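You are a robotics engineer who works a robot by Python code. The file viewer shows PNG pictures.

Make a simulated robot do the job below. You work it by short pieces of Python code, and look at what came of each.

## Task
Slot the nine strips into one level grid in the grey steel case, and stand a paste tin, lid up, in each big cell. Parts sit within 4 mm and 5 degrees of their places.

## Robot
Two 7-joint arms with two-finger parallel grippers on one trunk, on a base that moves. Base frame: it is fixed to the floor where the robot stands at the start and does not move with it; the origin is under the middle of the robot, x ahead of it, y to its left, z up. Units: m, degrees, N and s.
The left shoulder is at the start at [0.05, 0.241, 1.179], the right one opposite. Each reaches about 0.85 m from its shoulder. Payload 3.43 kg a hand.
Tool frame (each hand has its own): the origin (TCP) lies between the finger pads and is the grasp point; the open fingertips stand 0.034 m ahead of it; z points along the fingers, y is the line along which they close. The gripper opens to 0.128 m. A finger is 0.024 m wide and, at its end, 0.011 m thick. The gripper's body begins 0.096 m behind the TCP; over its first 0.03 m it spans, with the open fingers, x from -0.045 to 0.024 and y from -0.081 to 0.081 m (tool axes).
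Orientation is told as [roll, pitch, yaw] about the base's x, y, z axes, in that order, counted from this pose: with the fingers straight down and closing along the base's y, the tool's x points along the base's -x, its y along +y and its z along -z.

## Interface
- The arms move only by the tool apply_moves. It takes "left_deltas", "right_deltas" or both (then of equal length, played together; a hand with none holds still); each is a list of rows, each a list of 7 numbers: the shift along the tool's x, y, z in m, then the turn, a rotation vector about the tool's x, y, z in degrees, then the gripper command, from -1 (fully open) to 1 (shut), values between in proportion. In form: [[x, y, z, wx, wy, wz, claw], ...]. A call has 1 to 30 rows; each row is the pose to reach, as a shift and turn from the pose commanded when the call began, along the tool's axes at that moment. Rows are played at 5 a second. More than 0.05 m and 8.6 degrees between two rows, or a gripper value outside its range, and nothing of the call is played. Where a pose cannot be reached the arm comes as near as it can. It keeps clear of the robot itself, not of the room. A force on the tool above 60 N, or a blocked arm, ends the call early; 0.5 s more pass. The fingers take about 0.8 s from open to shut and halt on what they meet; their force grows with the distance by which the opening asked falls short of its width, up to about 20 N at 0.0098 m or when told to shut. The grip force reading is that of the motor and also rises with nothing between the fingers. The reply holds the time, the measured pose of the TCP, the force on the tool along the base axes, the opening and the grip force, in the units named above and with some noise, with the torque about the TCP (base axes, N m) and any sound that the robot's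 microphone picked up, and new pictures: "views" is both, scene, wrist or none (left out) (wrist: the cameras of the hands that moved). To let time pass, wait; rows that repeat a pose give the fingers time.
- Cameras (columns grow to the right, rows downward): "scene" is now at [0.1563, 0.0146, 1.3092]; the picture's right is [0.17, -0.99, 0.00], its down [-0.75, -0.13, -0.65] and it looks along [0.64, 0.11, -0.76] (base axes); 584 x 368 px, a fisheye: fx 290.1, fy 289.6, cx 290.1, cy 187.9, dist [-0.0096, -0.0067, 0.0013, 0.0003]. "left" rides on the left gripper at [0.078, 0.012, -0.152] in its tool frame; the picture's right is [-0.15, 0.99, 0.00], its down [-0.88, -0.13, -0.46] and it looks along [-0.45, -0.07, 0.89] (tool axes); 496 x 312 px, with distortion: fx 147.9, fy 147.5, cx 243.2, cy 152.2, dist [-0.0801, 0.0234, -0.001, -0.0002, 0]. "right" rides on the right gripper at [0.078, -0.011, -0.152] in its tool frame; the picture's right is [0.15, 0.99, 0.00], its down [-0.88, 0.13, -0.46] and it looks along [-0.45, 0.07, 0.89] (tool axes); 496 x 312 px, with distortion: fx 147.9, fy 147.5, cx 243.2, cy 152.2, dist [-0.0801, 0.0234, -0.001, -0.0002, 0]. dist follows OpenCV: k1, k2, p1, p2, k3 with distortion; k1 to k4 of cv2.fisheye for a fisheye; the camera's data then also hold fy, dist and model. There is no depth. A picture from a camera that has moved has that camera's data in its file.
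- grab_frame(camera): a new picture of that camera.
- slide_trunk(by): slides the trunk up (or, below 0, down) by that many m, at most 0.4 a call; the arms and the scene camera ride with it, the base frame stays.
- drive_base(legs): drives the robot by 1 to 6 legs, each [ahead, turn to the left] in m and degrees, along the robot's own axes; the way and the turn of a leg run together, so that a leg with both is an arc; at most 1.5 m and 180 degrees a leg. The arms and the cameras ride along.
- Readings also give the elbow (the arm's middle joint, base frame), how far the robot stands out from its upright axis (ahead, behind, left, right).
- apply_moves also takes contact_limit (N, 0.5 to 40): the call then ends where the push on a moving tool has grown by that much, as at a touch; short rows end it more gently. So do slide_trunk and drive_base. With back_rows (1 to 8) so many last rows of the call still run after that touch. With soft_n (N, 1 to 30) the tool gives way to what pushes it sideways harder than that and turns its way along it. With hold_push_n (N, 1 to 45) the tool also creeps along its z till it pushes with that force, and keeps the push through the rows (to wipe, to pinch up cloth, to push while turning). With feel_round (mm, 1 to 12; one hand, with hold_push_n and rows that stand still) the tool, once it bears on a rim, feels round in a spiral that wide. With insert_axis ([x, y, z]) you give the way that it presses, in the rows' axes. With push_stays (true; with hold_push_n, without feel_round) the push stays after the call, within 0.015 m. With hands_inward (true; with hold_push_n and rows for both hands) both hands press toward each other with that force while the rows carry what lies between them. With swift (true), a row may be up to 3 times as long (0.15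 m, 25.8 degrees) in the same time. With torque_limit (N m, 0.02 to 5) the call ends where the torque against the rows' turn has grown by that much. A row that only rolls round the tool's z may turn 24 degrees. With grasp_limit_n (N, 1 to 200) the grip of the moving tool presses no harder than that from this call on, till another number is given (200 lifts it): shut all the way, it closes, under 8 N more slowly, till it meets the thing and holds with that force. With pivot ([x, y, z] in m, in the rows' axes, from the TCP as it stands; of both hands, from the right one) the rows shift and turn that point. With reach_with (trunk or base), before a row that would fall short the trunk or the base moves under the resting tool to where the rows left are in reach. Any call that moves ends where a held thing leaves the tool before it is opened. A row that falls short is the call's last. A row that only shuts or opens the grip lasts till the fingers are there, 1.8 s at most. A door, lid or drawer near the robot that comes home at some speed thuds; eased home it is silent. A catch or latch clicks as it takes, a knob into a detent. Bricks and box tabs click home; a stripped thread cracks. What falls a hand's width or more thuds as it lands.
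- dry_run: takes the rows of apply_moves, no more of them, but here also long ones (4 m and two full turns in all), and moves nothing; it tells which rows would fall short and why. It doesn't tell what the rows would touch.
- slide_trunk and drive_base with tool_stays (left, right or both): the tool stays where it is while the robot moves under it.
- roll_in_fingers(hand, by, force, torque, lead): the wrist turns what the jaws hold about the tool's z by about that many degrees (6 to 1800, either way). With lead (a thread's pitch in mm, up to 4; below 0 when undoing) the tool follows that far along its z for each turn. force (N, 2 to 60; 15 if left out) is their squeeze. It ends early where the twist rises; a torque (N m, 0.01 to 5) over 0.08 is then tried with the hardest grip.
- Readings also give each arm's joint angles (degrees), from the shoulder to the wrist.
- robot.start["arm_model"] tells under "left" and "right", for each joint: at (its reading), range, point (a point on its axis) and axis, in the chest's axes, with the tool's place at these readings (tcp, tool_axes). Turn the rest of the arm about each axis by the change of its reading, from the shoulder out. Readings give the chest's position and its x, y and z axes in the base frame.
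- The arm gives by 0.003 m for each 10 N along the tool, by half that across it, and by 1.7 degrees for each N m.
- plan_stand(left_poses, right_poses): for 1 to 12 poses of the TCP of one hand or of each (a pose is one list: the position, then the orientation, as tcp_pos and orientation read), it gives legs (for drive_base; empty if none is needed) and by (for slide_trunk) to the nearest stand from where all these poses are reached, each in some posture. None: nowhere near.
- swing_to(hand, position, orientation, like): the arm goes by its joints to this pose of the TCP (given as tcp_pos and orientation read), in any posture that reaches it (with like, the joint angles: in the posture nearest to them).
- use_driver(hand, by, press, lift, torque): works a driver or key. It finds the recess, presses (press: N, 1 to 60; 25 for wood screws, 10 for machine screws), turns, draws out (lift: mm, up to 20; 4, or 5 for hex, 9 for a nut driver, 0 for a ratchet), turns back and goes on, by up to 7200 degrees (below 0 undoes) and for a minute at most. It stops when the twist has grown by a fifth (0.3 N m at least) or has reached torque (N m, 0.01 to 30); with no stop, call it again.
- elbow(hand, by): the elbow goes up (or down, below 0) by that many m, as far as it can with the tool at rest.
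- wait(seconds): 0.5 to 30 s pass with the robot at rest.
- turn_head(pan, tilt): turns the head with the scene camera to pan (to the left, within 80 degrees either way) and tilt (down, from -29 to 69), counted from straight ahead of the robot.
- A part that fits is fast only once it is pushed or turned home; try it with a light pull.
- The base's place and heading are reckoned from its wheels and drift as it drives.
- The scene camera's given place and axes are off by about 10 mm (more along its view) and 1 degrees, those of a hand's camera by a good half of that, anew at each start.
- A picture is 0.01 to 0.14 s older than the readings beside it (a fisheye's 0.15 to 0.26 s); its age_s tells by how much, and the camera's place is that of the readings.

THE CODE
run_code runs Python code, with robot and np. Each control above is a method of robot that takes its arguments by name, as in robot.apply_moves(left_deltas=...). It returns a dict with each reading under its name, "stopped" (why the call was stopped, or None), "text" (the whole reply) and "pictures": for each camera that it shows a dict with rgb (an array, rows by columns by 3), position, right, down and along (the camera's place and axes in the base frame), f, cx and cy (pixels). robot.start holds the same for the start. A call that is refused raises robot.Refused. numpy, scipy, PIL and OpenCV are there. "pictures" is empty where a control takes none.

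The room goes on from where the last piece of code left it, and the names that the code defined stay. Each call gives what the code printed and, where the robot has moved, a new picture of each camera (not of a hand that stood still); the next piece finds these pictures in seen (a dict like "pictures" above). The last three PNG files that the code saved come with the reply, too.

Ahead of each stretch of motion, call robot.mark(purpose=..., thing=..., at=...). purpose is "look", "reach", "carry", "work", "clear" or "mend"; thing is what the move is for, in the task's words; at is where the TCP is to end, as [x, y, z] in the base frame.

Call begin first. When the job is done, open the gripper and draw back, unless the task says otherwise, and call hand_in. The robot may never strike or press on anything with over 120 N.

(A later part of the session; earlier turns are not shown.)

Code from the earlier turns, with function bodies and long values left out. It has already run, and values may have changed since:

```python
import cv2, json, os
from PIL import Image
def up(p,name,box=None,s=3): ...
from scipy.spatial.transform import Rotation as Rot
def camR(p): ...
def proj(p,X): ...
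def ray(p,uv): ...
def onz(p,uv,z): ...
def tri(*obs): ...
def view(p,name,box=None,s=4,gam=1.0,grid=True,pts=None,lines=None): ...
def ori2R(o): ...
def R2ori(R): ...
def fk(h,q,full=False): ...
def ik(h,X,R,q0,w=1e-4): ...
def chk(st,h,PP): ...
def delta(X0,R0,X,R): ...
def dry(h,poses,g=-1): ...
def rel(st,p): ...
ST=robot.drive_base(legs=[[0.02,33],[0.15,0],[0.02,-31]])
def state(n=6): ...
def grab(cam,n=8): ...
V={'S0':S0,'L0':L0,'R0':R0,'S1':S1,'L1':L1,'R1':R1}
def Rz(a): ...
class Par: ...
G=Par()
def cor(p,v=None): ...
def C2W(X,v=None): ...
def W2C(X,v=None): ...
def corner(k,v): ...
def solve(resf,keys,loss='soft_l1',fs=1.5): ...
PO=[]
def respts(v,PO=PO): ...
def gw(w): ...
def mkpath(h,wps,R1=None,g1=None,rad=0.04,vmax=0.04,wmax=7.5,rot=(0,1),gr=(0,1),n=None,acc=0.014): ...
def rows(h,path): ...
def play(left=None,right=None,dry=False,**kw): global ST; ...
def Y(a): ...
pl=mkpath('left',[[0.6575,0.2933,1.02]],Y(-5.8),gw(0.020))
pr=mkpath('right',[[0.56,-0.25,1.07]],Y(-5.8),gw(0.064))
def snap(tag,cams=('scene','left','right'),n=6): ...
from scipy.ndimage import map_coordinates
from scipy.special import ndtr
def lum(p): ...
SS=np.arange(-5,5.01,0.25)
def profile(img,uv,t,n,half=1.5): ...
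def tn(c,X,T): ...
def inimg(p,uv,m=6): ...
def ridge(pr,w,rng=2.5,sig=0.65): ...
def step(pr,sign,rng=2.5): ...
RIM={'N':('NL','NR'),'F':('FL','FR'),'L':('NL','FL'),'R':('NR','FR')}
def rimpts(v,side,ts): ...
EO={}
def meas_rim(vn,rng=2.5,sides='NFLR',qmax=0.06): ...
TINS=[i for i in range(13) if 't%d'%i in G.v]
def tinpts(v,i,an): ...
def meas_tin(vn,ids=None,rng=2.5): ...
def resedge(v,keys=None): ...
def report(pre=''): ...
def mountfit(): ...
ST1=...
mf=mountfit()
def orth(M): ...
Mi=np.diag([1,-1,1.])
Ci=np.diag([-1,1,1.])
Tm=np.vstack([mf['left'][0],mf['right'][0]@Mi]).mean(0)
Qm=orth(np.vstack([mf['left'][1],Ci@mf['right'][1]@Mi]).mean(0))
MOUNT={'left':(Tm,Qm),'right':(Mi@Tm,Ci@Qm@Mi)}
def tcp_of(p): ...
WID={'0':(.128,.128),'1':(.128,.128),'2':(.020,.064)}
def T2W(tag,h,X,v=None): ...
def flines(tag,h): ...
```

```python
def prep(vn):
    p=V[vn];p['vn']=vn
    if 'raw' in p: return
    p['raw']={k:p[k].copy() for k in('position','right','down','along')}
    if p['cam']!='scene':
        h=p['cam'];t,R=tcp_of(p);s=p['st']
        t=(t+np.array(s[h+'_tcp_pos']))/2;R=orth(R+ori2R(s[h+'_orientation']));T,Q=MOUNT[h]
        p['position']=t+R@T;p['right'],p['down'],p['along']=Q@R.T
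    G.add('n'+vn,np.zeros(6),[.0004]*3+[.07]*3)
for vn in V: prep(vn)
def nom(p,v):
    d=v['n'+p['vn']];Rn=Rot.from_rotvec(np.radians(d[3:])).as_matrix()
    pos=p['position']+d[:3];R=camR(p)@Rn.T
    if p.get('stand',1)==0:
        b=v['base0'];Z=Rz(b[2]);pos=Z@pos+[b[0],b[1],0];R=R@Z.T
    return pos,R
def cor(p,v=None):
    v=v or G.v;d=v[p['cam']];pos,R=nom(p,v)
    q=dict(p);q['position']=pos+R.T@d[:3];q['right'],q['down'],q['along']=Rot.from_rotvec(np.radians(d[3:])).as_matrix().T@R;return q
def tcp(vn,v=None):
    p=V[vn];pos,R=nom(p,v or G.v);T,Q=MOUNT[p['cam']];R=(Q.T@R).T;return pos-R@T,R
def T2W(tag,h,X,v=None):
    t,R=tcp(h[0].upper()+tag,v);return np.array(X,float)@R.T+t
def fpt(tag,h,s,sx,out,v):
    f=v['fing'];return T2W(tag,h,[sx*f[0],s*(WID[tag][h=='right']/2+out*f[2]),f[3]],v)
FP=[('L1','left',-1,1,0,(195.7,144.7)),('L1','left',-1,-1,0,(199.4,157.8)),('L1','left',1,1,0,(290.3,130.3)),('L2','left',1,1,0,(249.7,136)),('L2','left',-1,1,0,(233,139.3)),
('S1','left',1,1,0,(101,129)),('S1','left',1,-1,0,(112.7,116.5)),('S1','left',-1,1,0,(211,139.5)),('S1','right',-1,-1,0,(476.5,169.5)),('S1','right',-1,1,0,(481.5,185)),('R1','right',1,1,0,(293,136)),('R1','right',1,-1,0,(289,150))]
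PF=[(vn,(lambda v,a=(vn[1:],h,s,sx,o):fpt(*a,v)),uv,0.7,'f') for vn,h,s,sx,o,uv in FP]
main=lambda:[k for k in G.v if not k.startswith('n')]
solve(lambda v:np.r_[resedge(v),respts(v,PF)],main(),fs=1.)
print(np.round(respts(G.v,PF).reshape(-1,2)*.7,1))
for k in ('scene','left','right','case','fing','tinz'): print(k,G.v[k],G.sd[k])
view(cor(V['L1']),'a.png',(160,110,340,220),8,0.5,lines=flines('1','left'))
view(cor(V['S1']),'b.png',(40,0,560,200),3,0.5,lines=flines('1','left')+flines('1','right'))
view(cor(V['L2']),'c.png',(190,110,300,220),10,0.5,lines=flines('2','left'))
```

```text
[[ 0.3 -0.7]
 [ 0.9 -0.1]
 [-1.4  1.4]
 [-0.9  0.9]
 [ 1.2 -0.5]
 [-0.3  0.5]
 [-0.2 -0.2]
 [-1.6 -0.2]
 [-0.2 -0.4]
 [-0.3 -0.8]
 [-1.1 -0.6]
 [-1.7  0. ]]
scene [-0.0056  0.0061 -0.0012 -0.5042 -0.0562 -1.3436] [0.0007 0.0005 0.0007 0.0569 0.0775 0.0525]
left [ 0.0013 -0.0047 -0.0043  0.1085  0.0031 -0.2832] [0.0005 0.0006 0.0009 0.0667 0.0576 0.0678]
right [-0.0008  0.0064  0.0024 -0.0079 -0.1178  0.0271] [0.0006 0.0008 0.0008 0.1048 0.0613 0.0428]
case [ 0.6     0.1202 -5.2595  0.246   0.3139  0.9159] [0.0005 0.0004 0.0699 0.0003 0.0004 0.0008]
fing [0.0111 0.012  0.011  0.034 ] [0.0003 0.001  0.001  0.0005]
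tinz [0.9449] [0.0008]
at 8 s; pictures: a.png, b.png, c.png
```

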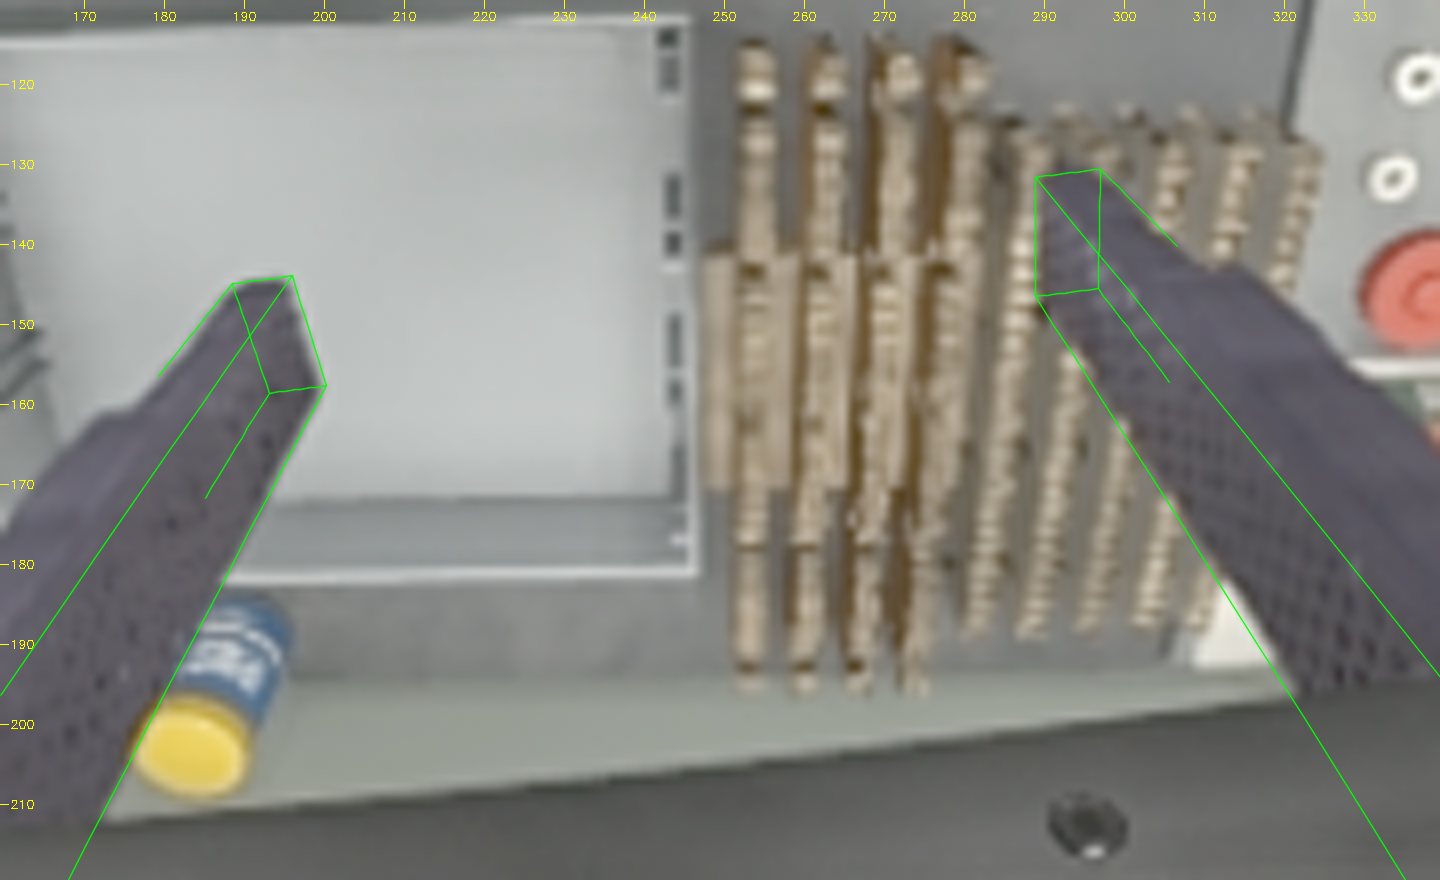

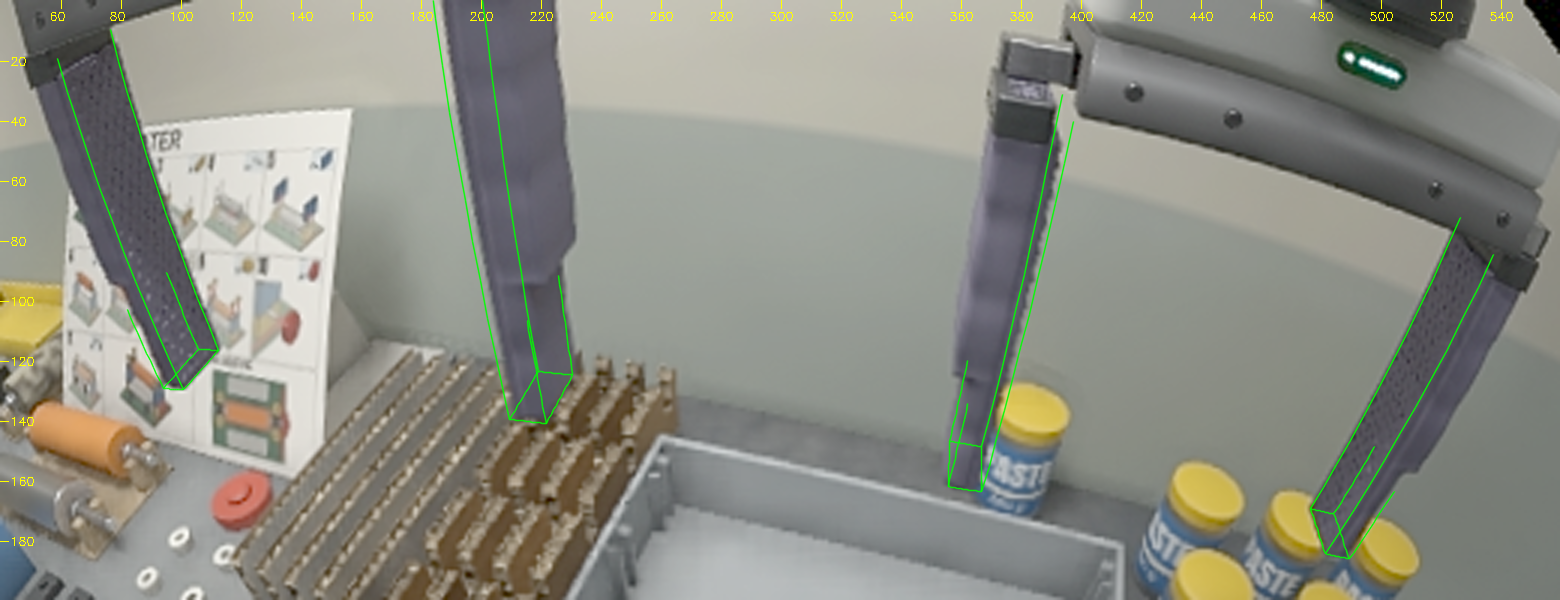

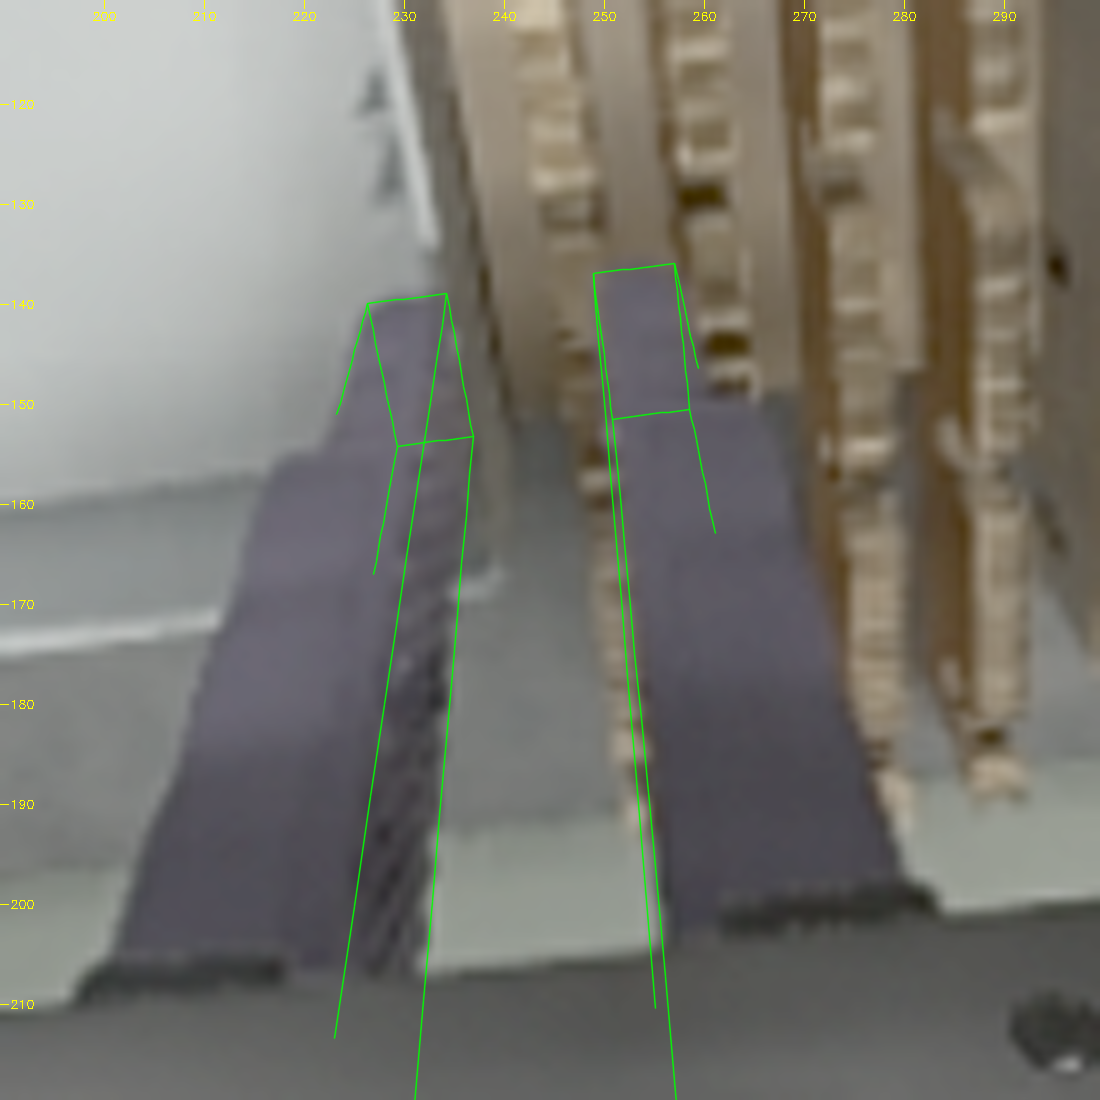

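```python
G.add('fing',[0.0112,0.0005,0.011,0.034],[.001,.001,.001,.0005])
def fseg(tag,h,kind,s,ts,v):
    f=v['fing'];w=s*(WID[tag][h=='right']/2+f[1]);o=np.ones_like(ts)
    if kind=='A': X=np.stack([-f[0]*o,w*o,-0.04+0.065*ts],1)
    if kind=='D': X=np.stack([f[0]*o,w*o,-0.04+0.065*ts],1)
    if kind=='B': X=np.stack([(ts-.5)*0.014,w*o,f[3]*o],1)
    if kind=='C': X=np.stack([f[0]*o,w+s*(0.003+0.004*ts),f[3]*o],1)
    return T2W(tag,h,X,v)
def meas_f(vn,h,lst,rng=2.5):
    p=V[vn];c=cor(p);tag=vn[1:]
    for kind,s in lst:
        ts=np.linspace(0,1,{'A':10,'D':10,'B':4,'C':2}[kind]);X=fseg(tag,h,kind,s,ts,G.v);T=X[-1]-X[0];T/=np.linalg.norm(T)
        ins=proj(c,T2W(tag,h,[0,s*(WID[tag][h=='right']/2+.005),0.01]))[0];keep=[];U=[];NN=[]
        for t_,x in zip(ts,X):
            uv,t,n=tn(c,x,T)
            if not inimg(p,uv): continue
            if n@(uv-ins)<0: n=-n
            r=step(profile(lum(p),uv,t,n,1),1,rng)
            if r and r[1]>10: keep.append(t_);U.append(uv+n*r[0]);NN.append(n)
        k=(vn,'f'+h[0]+kind+str(s));EO.pop(k,None)
        if keep: EO[k]=((lambda v,a=(tag,h,kind,s,np.array(keep)):fseg(*a,v)),np.array(U),np.array(NN),0.6)
ALLF=[(k,s) for k in 'ABC' for s in(-1,1)]
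for it in range(2):
    for vn in('L0','L1'): meas_f(vn,'left',ALLF)
    for vn in('R0','R1'): meas_f(vn,'right',ALLF)
    meas_f('L2','left',[('A',-1),('D',1),('C',-1),('C',1)])
    meas_f('R2','right',[('A',-1),('B',-1),('C',-1)])
    for vn in('S0','S1'):
        meas_f(vn,'left',[('A',1),('B',1),('D',-1),('C',-1),('C',1)]);meas_f(vn,'right',[('A',-1),('B',-1),('C',-1),('C',1),('A',1)])
    for vn in V: meas_rim(vn);meas_tin(vn)
    solve(resedge,list(G.v),fs=1.)
for k in ('scene','left','right','case','fing','tinz','tinr'): print(k,G.v[k],G.sd[k])
report('f');report('rim')
for k in V: print(k,G.v['n'+k])
```

```text
scene [-0.0049  0.0063 -0.0029 -0.5312 -0.1509 -1.2747] [0.0006 0.0006 0.0007 0.0787 0.0788 0.0636]
left [ 0.0008 -0.0039 -0.0066  0.2804  0.1158 -0.1782] [0.0003 0.0005 0.0008 0.0926 0.0774 0.0716]
right [-0.0021  0.0062  0.0014  0.0756 -0.0337  0.0718] [0.0003 0.0005 0.0007 0.1004 0.0735 0.0702]
case [ 0.599   0.1201 -5.2909  0.2464  0.3147  0.9161] [0.0005 0.0003 0.0778 0.0004 0.0005 0.0008]
fing [0.0116 0.0011 0.011  0.034 ] [0.0001 0.0002 0.001  0.0005]
tinz [0.9448] [0.0008]
tinr [0.0264] [0.0001]
S0  flA1(10) -0.00/0.07 flB1(4) -0.19/0.19 flD-1(8) -0.22/0.28 flC-1(2) 0.23/0.26 flC1(2) -0.08/0.10 frA-1(10) 0.10/0.10 frB-1(4) 0.22/0.22 frC-1(2) 0.19/0.20
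L0  flA-1(9) 0.04/0.07 flA1(7) 0.21/0.26 flB-1(1) 0.26/0.26 flB1(1) 0.08/0.08
R0  frA-1(9) -0.01/0.06 frA1(10) 0.02/0.04 frB-1(3) -0.20/0.20 frB1(3) 0.08/0.08 frC-1(2) 0.04/0.04
S1  flA1(10) -0.08/0.08 flB1(4) -0.01/0.05 flD-1(10) 0.06/0.15 flC-1(1) -0.08/0.08 flC1(2) 0.03/0.15 frA-1(10) 0.04/0.04 frB-1(4) -0.12/0.12 frC-1(1) 0.03/0.03 frC1(2) -0.33/0.33
L1  flA-1(9) 0.05/0.14 flA1(10) 0.12/0.38 flB-1(4) 0.35/0.35 flB1(4) -0.20/0.29 flC-1(2) 0.23/0.23 flC1(2) -0.68/0.68
R1  frA-1(9) -0.07/0.07 frA1(10) 0.04/0.09 frB-1(3) -0.17/0.17 frB1(4) 0.14/0.14 frC-1(2) 0.08/0.08 frC1(2) 0.10/0.10
L2  flA-1(6) -0.15/0.15 flC-1(2) 0.10/0.10
R2  frA-1(3) 2.01/2.01
S0  rimN(6) 0.09/0.09 rimF(23) -0.00/0.00 rimL(14) -0.05/0.10 rimR(5) 0.12/0.12
L0  rimL(18) 0.03/0.08 rimR(19) -0.01/0.09
R0  rimN(5) -0.09/0.09 rimL(5) 0.01/0.01
S1  rimN(8) -0.01/0.08 rimF(19) 0.00/0.10 rimL(9) 0.10/0.10 rimR(12) 0.07/0.10
L1  rimN(7) 0.10/0.10 rimF(17) 0.01/0.11 rimL(11) -0.20/0.20 rimR(22) 0.01/0.10
R1  rimN(22) -0.10/0.10 rimF(24) 0.01/0.01 rimL(14) -0.03/0.10 rimR(8) -0.33/0.33
S2  rimN(7) 0.01/0.01 rimF(21) 0.01/0.10 rimL(8) -0.01/0.09 rimR(11) 0.02/0.02
L2  rimF(20) 0.01/0.10 rimL(9) 0.02/0.11 rimR(7) 0.11/0.11
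R2  rimN(8) 0.01/0.01 rimF(24) -0.00/0.10 rimL(4) 0.20/0.20 rimR(3) -0.17/0.17
S0 [ 0.0002  0.     -0.0001  0.0253  0.0024 -0.0148]
L0 [-0.0001  0.0003 -0.0001 -0.0268 -0.0037  0.03  ]
R0 [-0.0001 -0.0003  0.0003  0.01   -0.021  -0.0163]
S1 [-0.0002  0.0001  0.0001 -0.0296 -0.003   0.0165]
L1 [ 0.0004 -0.0003  0.0002 -0.0436 -0.0266 -0.0102]
R1 [-0.0001  0.0002 -0.0002  0.0379  0.0093  0.035 ]
S2 [ 0.     -0.0001 -0.     -0.0018  0.0028  0.0064]
L2 [-0.0001  0.0001 -0.0002  0.0333  0.0272  0.0014]
R2 [-0.0001  0.0001 -0.     -0.0312  0.0344 -0.0082]
at 8 s; pictures: none, as the robot has not moved
```

```python
EO.pop(('R2','frA-1'),None)
def rect(vn,o,ax,ay,xr,yr,res=0.00025,gam=0.7,tick=0.01,lab=2):
    c=cor(V[vn]);a=np.arange(xr[0],xr[1],res*np.sign(xr[1]-xr[0]));b=np.arange(yr[0],yr[1],res*np.sign(yr[1]-yr[0]))
    A,B=np.meshgrid(a,b);X=C2W(np.array(o)+A.reshape(-1,1)*np.array(ax)+B.reshape(-1,1)*np.array(ay))
    uv=proj(c,X).astype(np.float32).reshape(*A.shape,2)
    im=cv2.remap(V[vn]['rgbf'],uv[...,0],uv[...,1],cv2.INTER_CUBIC);raw=im.copy()
    im=(255*(np.clip(im,0,255)/255)**gam).astype(np.uint8).copy()
    for k in range(int(np.ceil(min(xr)/tick)),int(max(xr)/tick)+1):
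        u=int(round(abs(k*tick-xr[0])/res));cv2.line(im,(u,0),(u,6),(255,255,0),1)
        if k%lab==0: cv2.putText(im,'%d'%round(k*tick*1000),(u-12,18),0,.4,(255,255,0),1)
    for k in range(int(np.ceil(min(yr)/tick)),int(max(yr)/tick)+1):
        u=int(round(abs(k*tick-yr[0])/res));cv2.line(im,(0,u),(6,u),(255,255,0),1)
        if k%lab==0: cv2.putText(im,'%d'%round(k*tick*1000),(8,u+4),0,.4,(255,255,0),1)
    rect.raw=(raw,a,b);return im
def top(vn,z,xr,yr,**k): return rect(vn,(0,0,z),(1,0,0),(0,1,0),xr,yr,**k)
def sv(name,*ims,ax=0): Image.fromarray(np.concatenate(ims,ax)).save(name)
sv('a.png',top('L2',0.916,(-0.14,0.22),(0.42,0.14)))
sv('b.png',top('L1',0.916,(-0.14,0.22),(0.28,0.14)),top('S1',0.916,(-0.14,0.22),(0.28,0.14)))
```

```text
at 8 s; pictures: a.png, b.png
```

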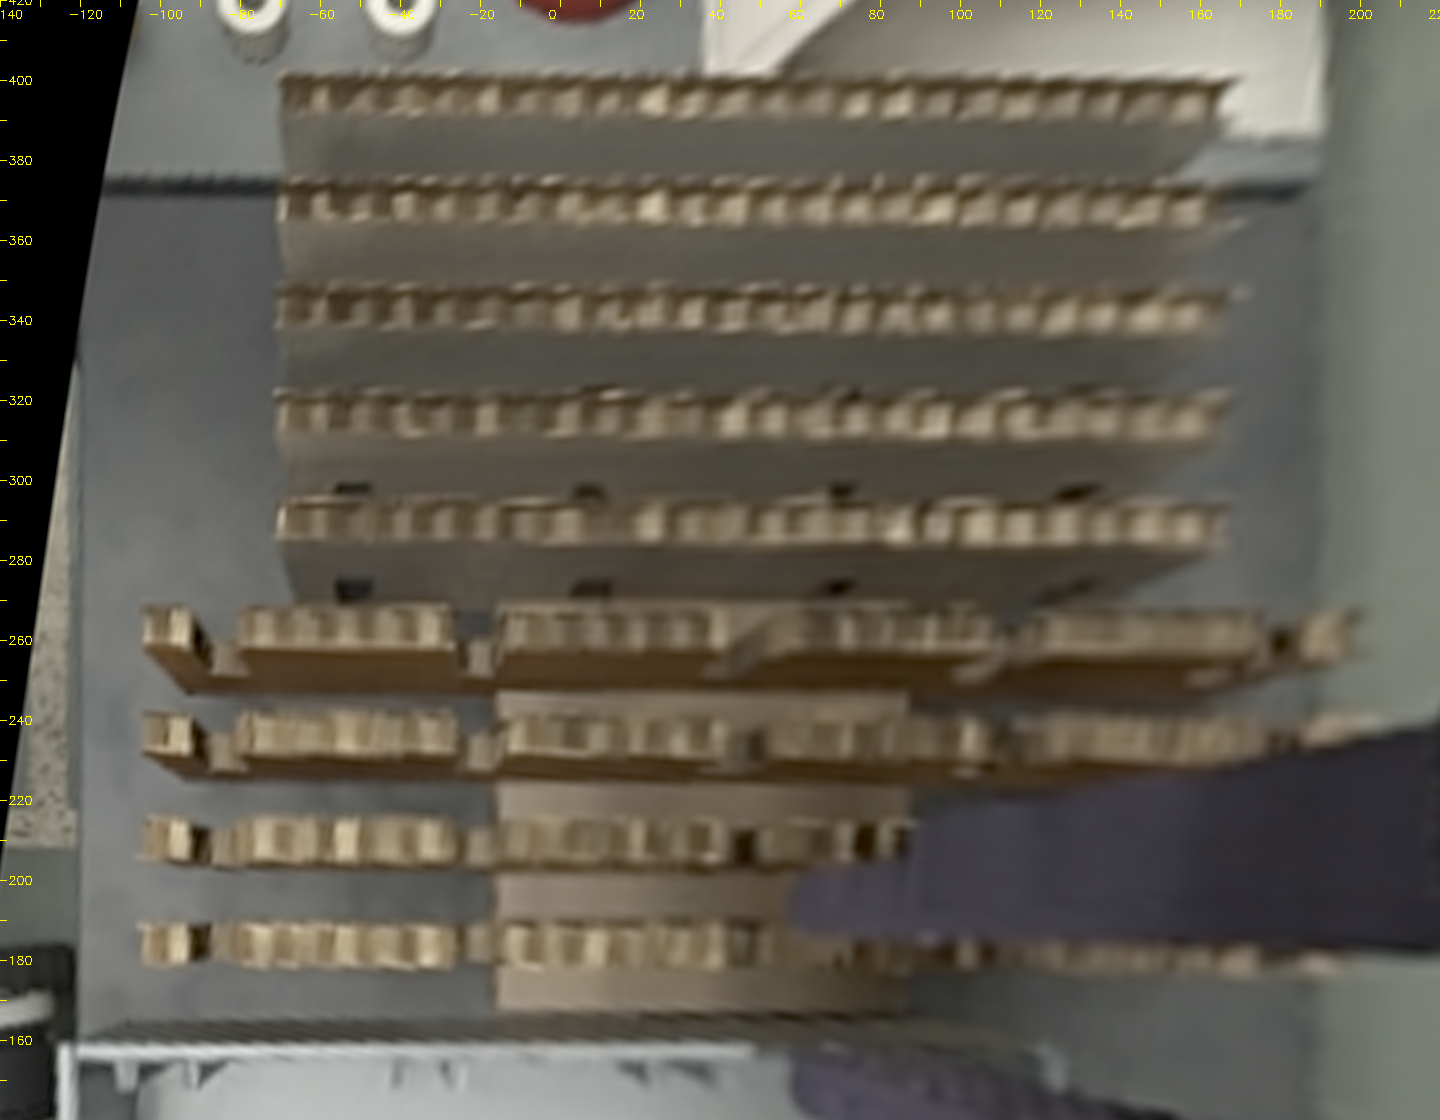

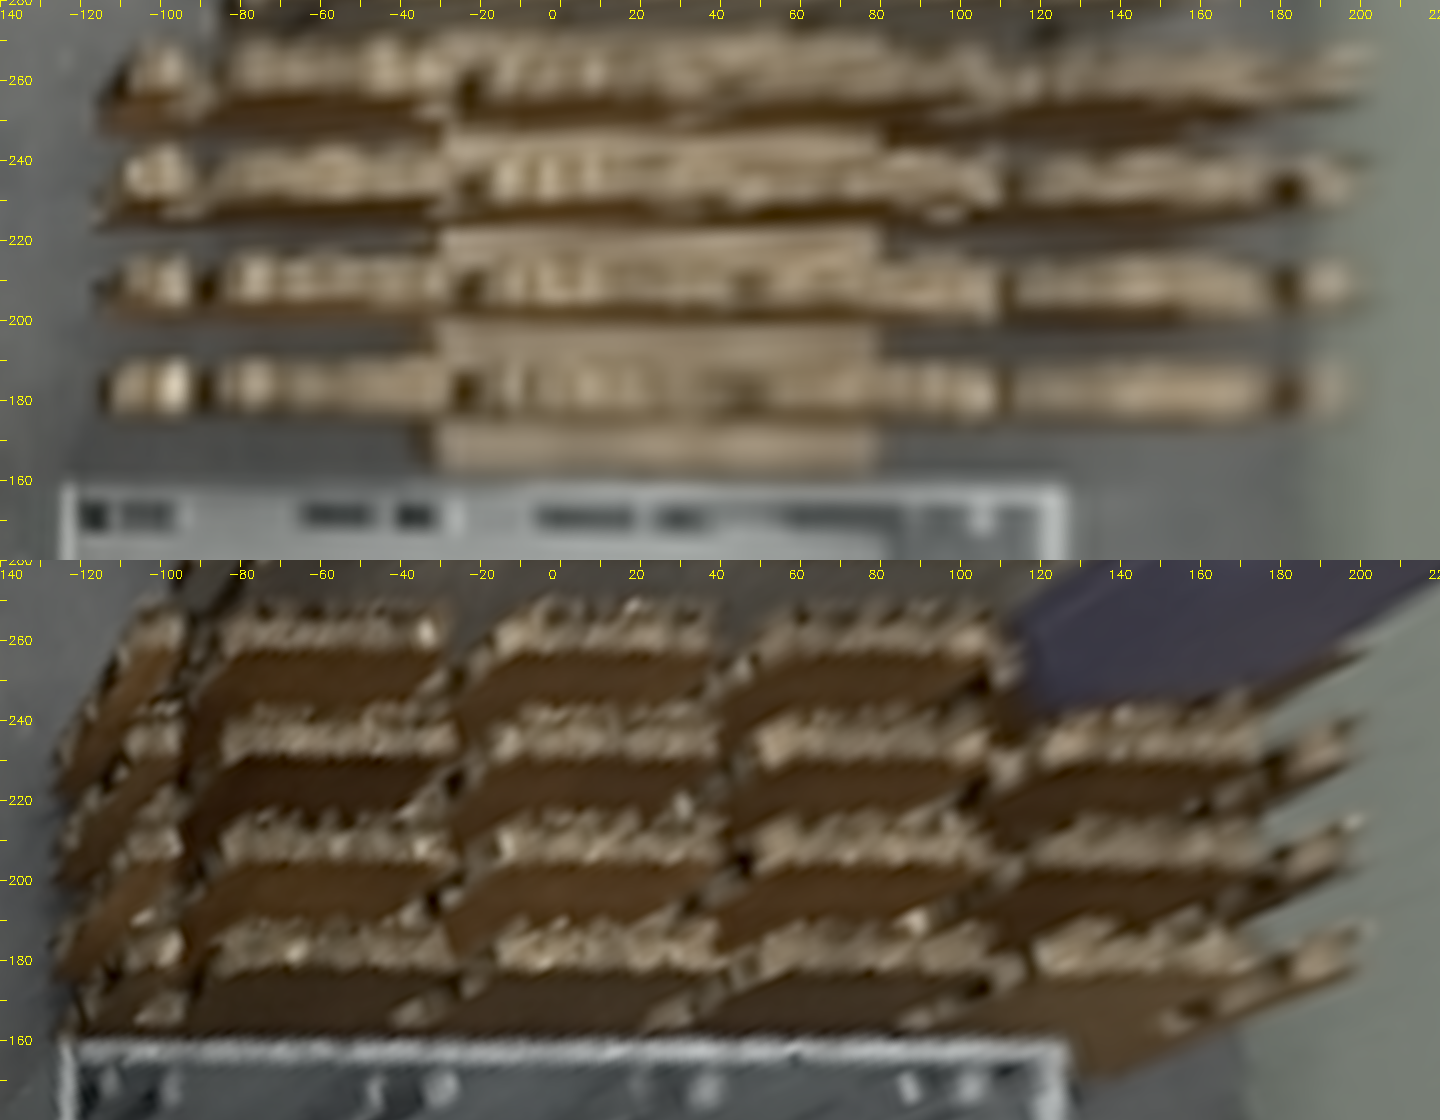

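```python
def sideY(vn,y,xr,zr=(0.93,0.84),**k): return rect(vn,(0,y,0),(1,0,0),(0,0,1),xr,zr,**k)
def sideX(vn,x,yr,zr=(0.93,0.84),**k): return rect(vn,(x,0,0),(0,1,0),(0,0,1),yr,zr,**k)
sv('a.png',sideY('L2',-0.149,(-0.14,0.14),res=.0002),sideY('S1',-0.149,(-0.14,0.14),res=.0002),sideY('S1',0.149,(-0.14,0.14),res=.0002))
sv('b.png',sideY('L2',0.2575,(-0.13,0.21)),sideY('L2',0.2835,(-0.13,0.21)),sideY('S2',0.1785,(-0.13,0.21)),sideY('R1',0.1785,(-0.13,0.21)))
sv('c.png',sideX('S1',0.1212,(0.18,-0.18)),sideX('S1',-0.125,(0.18,-0.18)),sideX('L2',0.1212,(0.18,-0.18)),sideX('L2',-0.1212,(0.18,-0.18)))
```

```text
at 8 s; pictures: a.png, b.png, c.png
```

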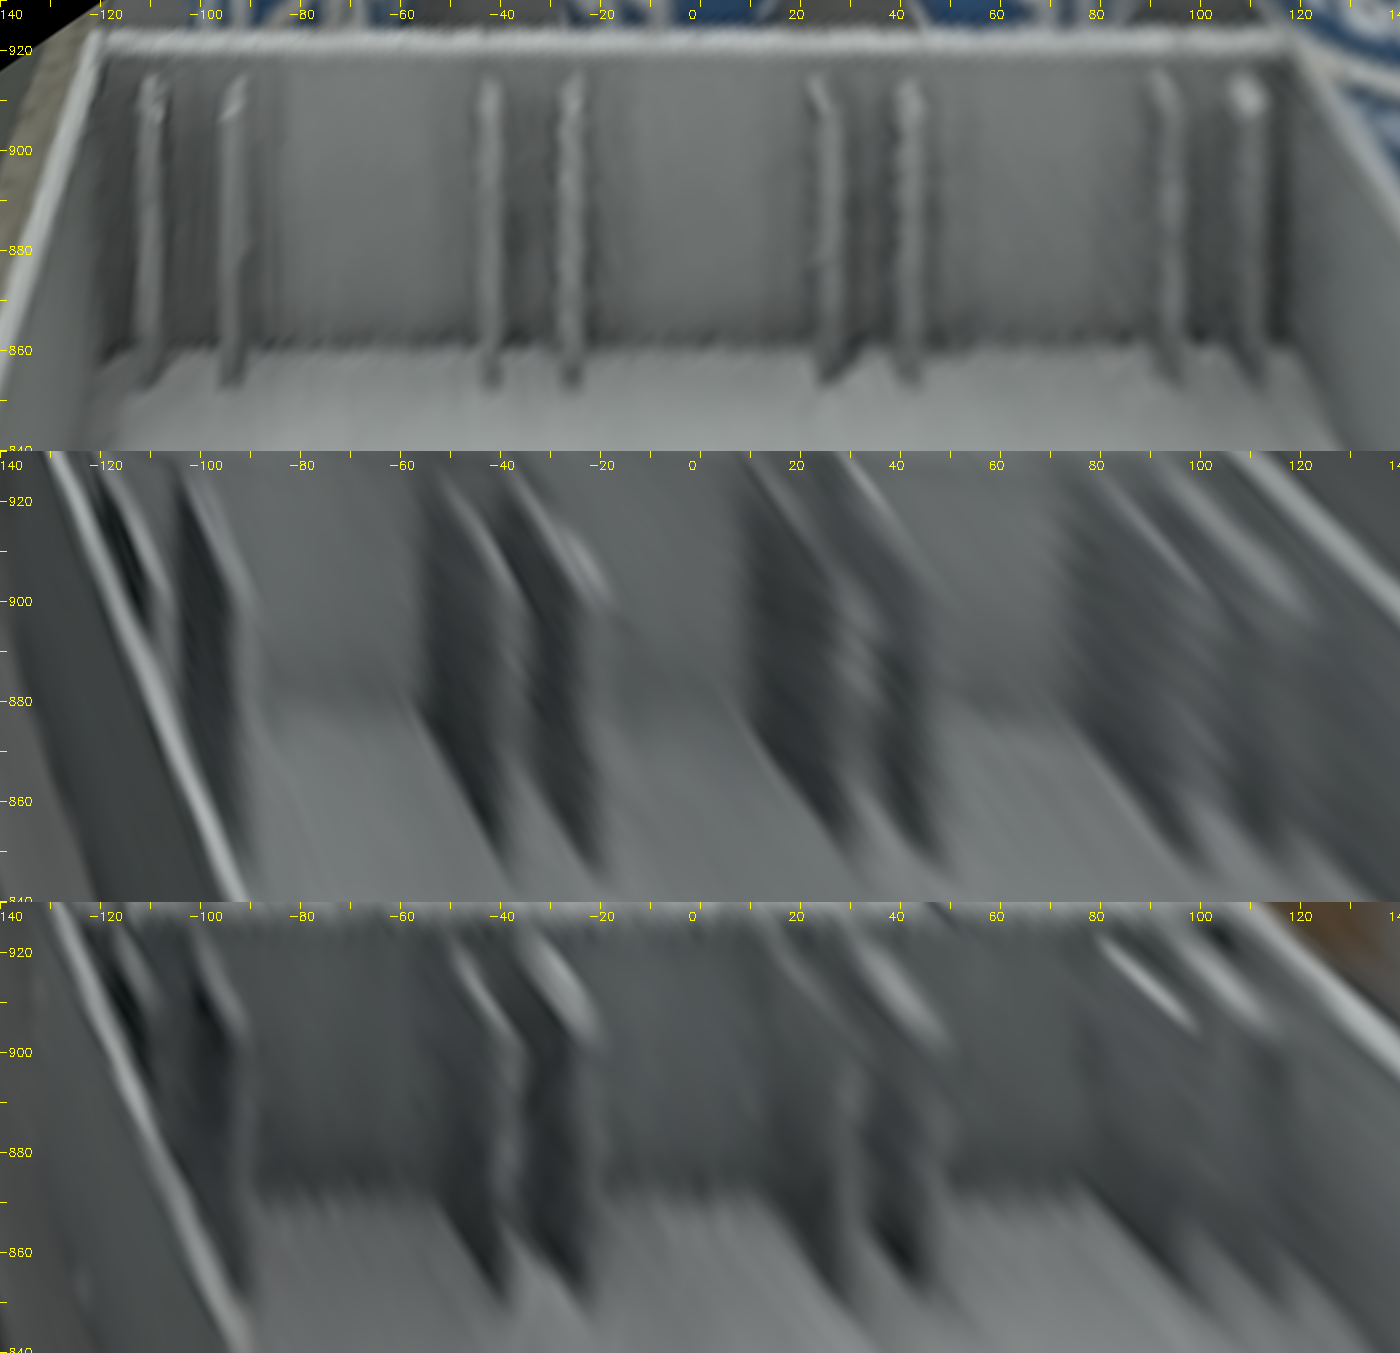

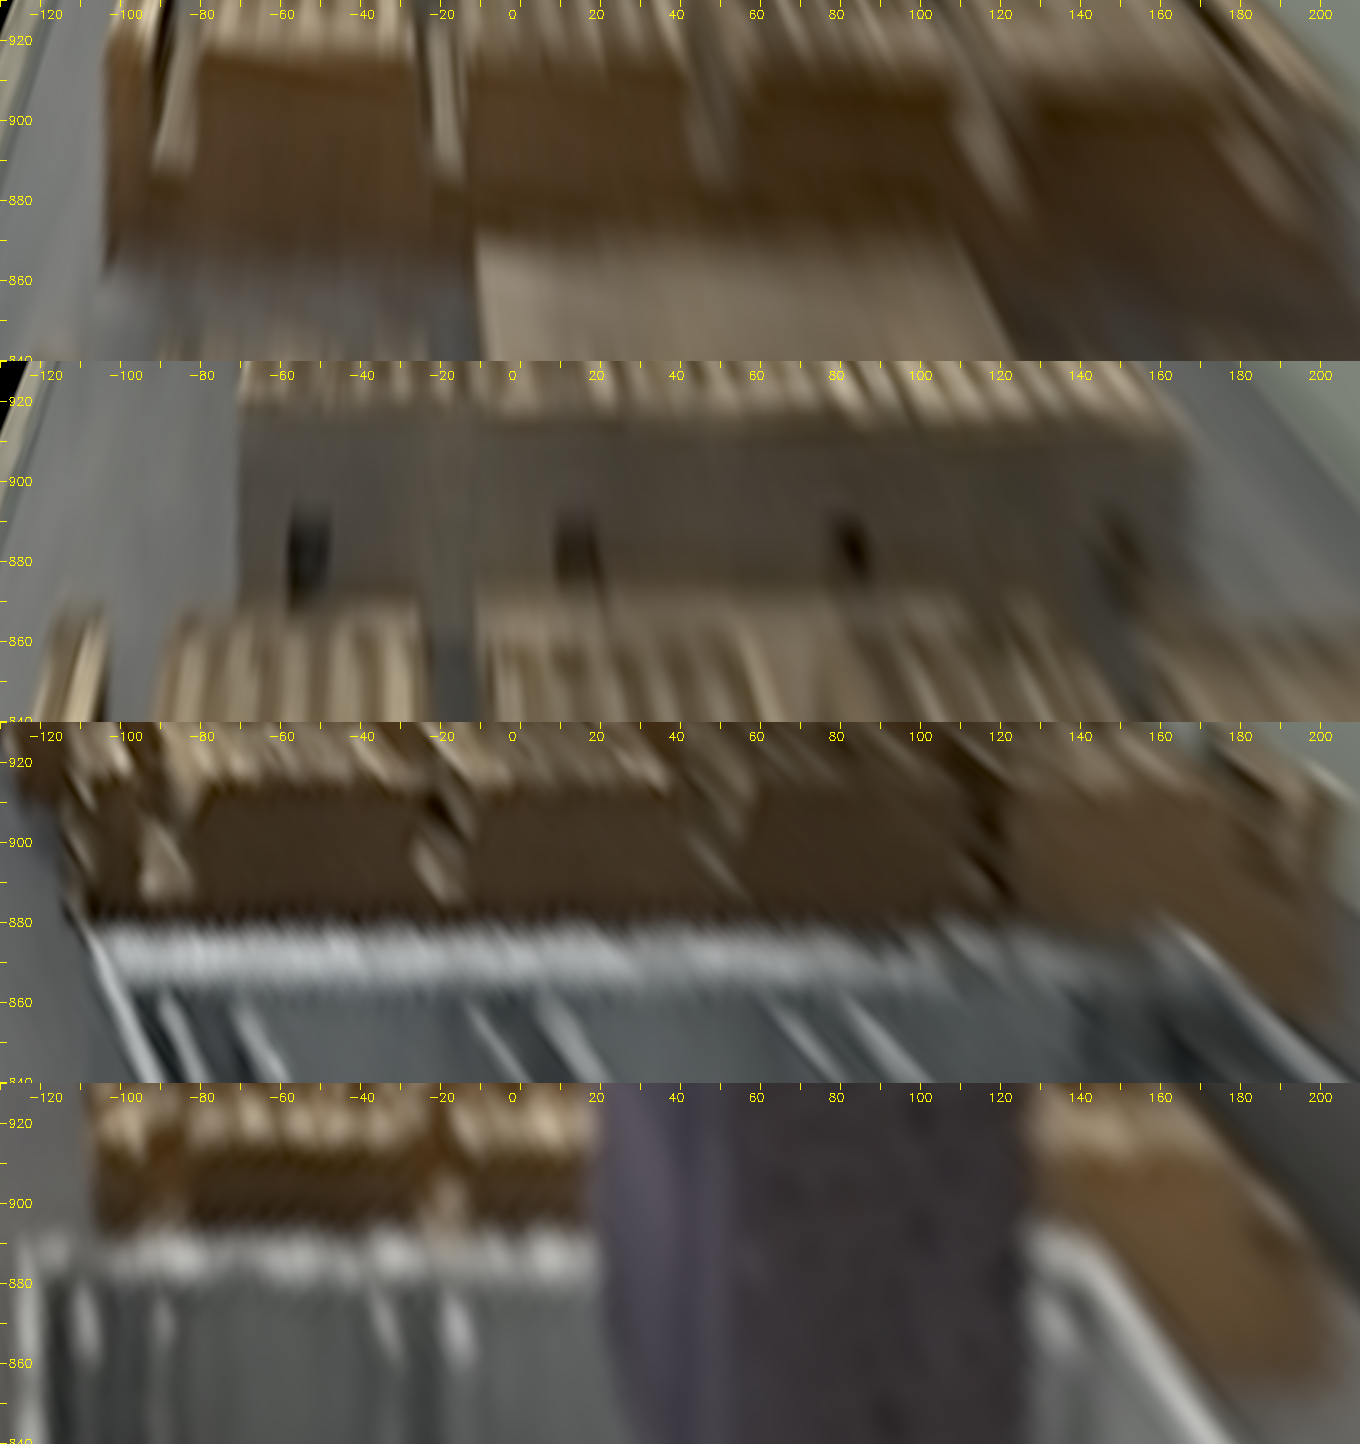

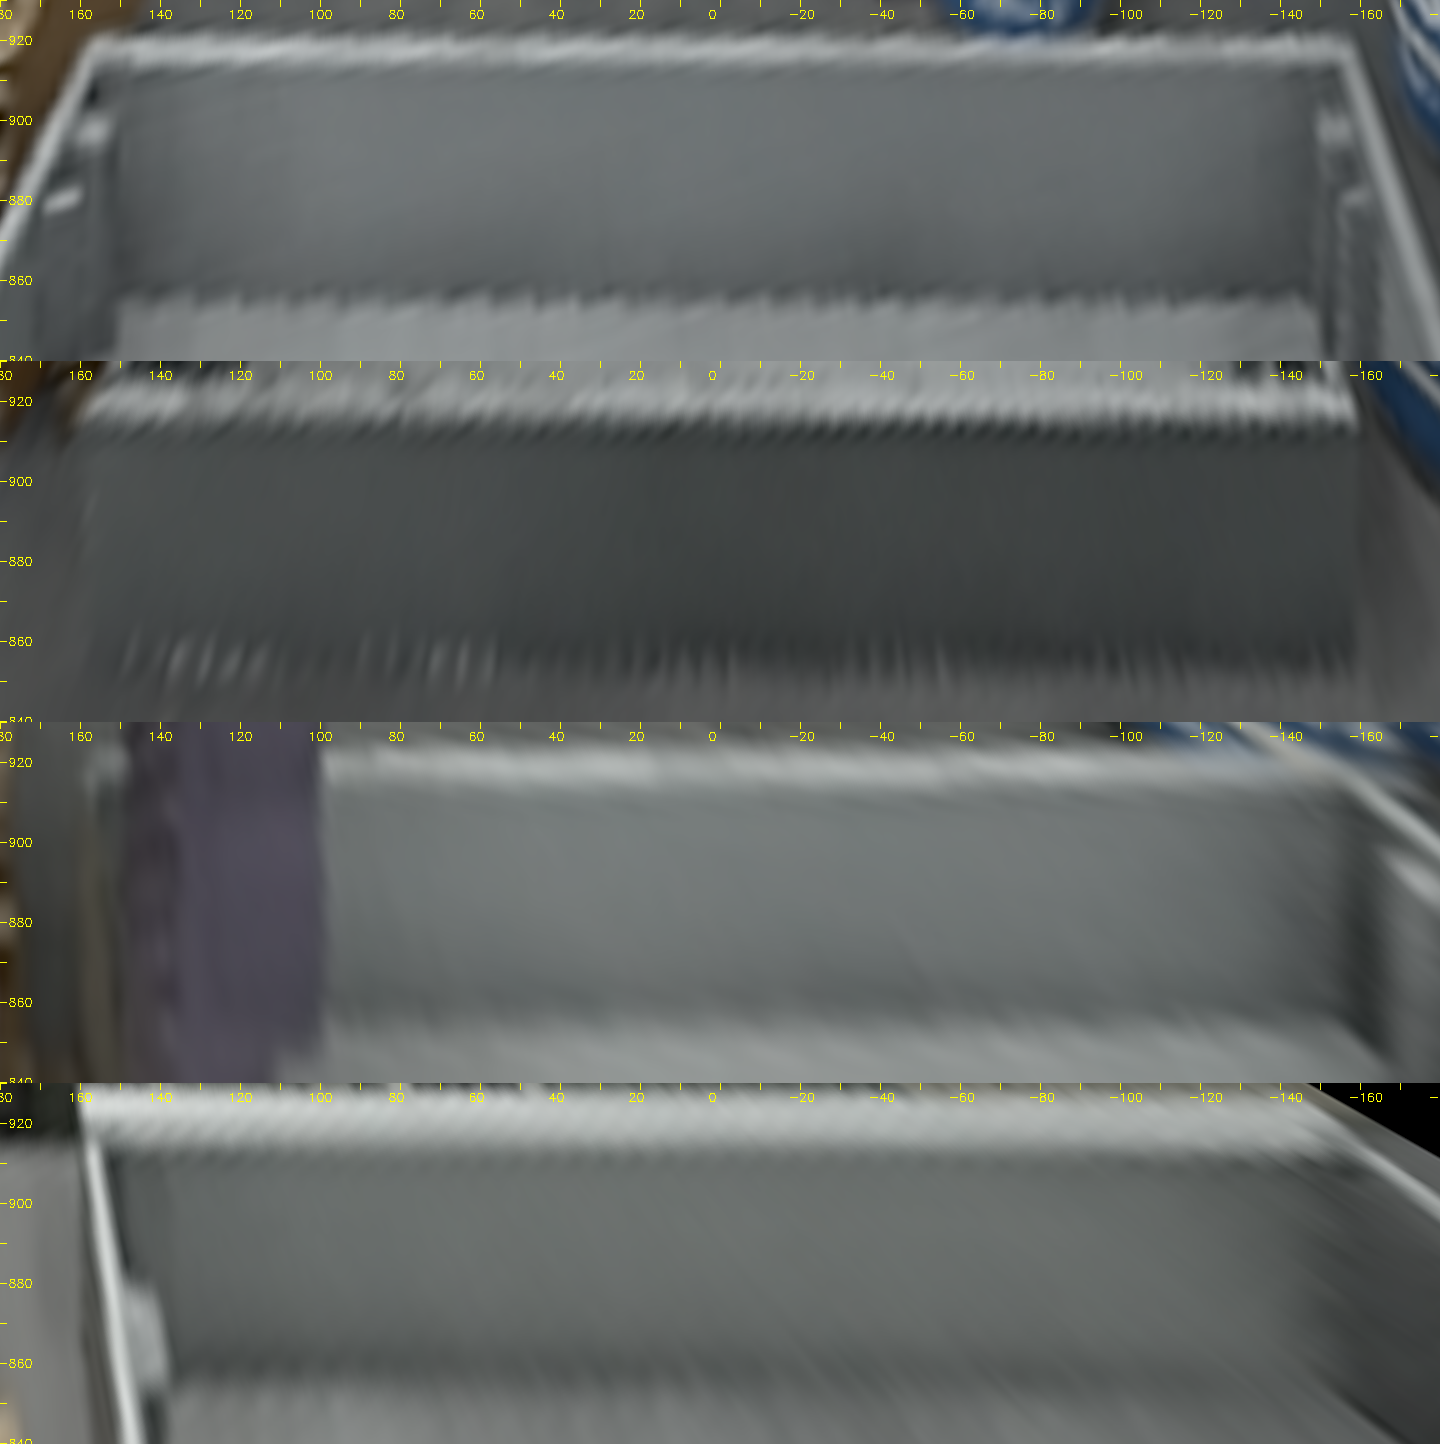

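```python
def CY(): return G.v['case'][2]
tg=C2W([0.047,0.1825,0.960]);print(tg)
robot.mark(purpose="reach",thing="first brown strip",at=[float(tg[0]),float(tg[1]),0.926])
play(mkpath('left',[tg+[0,0,.02],tg],Y(CY()-0.3),gw(0.0155),gr=(0,.5),rot=(0,.6)))
def snap(tag,cams=('scene','left'),n=5):
    for c in cams:
        p=grab(c,n);p['st']=ST;vn=c[0].upper()+tag;V[vn]=p;prep(vn)
    WID[tag]=(ST['left_gripper_width'],ST['right_gripper_width'])
def refit(vns,tins=False):
    for it in range(2):
        for vn in vns:
            meas_rim(vn)
            if tins: meas_tin(vn,tins)
        ks=[k for k in EO if k[0] in vns]
        solve(lambda v:resedge(v,ks),['n'+vn for vn in vns],fs=1.)
    for vn in vns: print(vn,G.v['n'+vn],' '.join('%s(%d) %.2f'%(k[1],len(EO[k][1]),np.median(resedge(G.v,[k]))*EO[k][3]) for k in ks if k[0]==vn and k[1][:3]=='rim'))
snap('3');refit(['L3','S3'])
t,R=tcp('L3');print(W2C(t),R2ori(R))
view(cor(V['L3']),'a.png',(160,0,340,220),6,0.6,lines=flines('3','left'))
sv('b.png',top('L3',0.914,(-0.14,0.22),(0.42,0.14)))
```

```text
[0.6626 0.2975 0.96  ]
left t 8.7 pos [0.6632, 0.2962, 0.9596] cmd [0.6626 0.2975 0.96  ] ori [-0.1, 0.1, -5.8] F [0.3, -0.2, -0.2] T [0.0, 0.0, 0.0] w 0.0156 gf 0.1
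NOTE None ["left joints allow a turn about the tool's z of: [210.0, -130.0]"]
L3 [ 0.0001  0.0001  0.0001 -0.0001 -0.0186  0.0181] rimF(17) -0.00 rimL(6) -0.03
S3 [-0.     -0.     -0.      0.0014  0.0123  0.0076] rimN(7) 0.00 rimF(20) 0.06 rimL(10) 0.03 rimR(7) 0.02
[0.0483 0.1816 0.9594] [-0.1304  0.0853 -5.791 ]
at 9 s; pictures: scene, right, left, a.png, b.png
```

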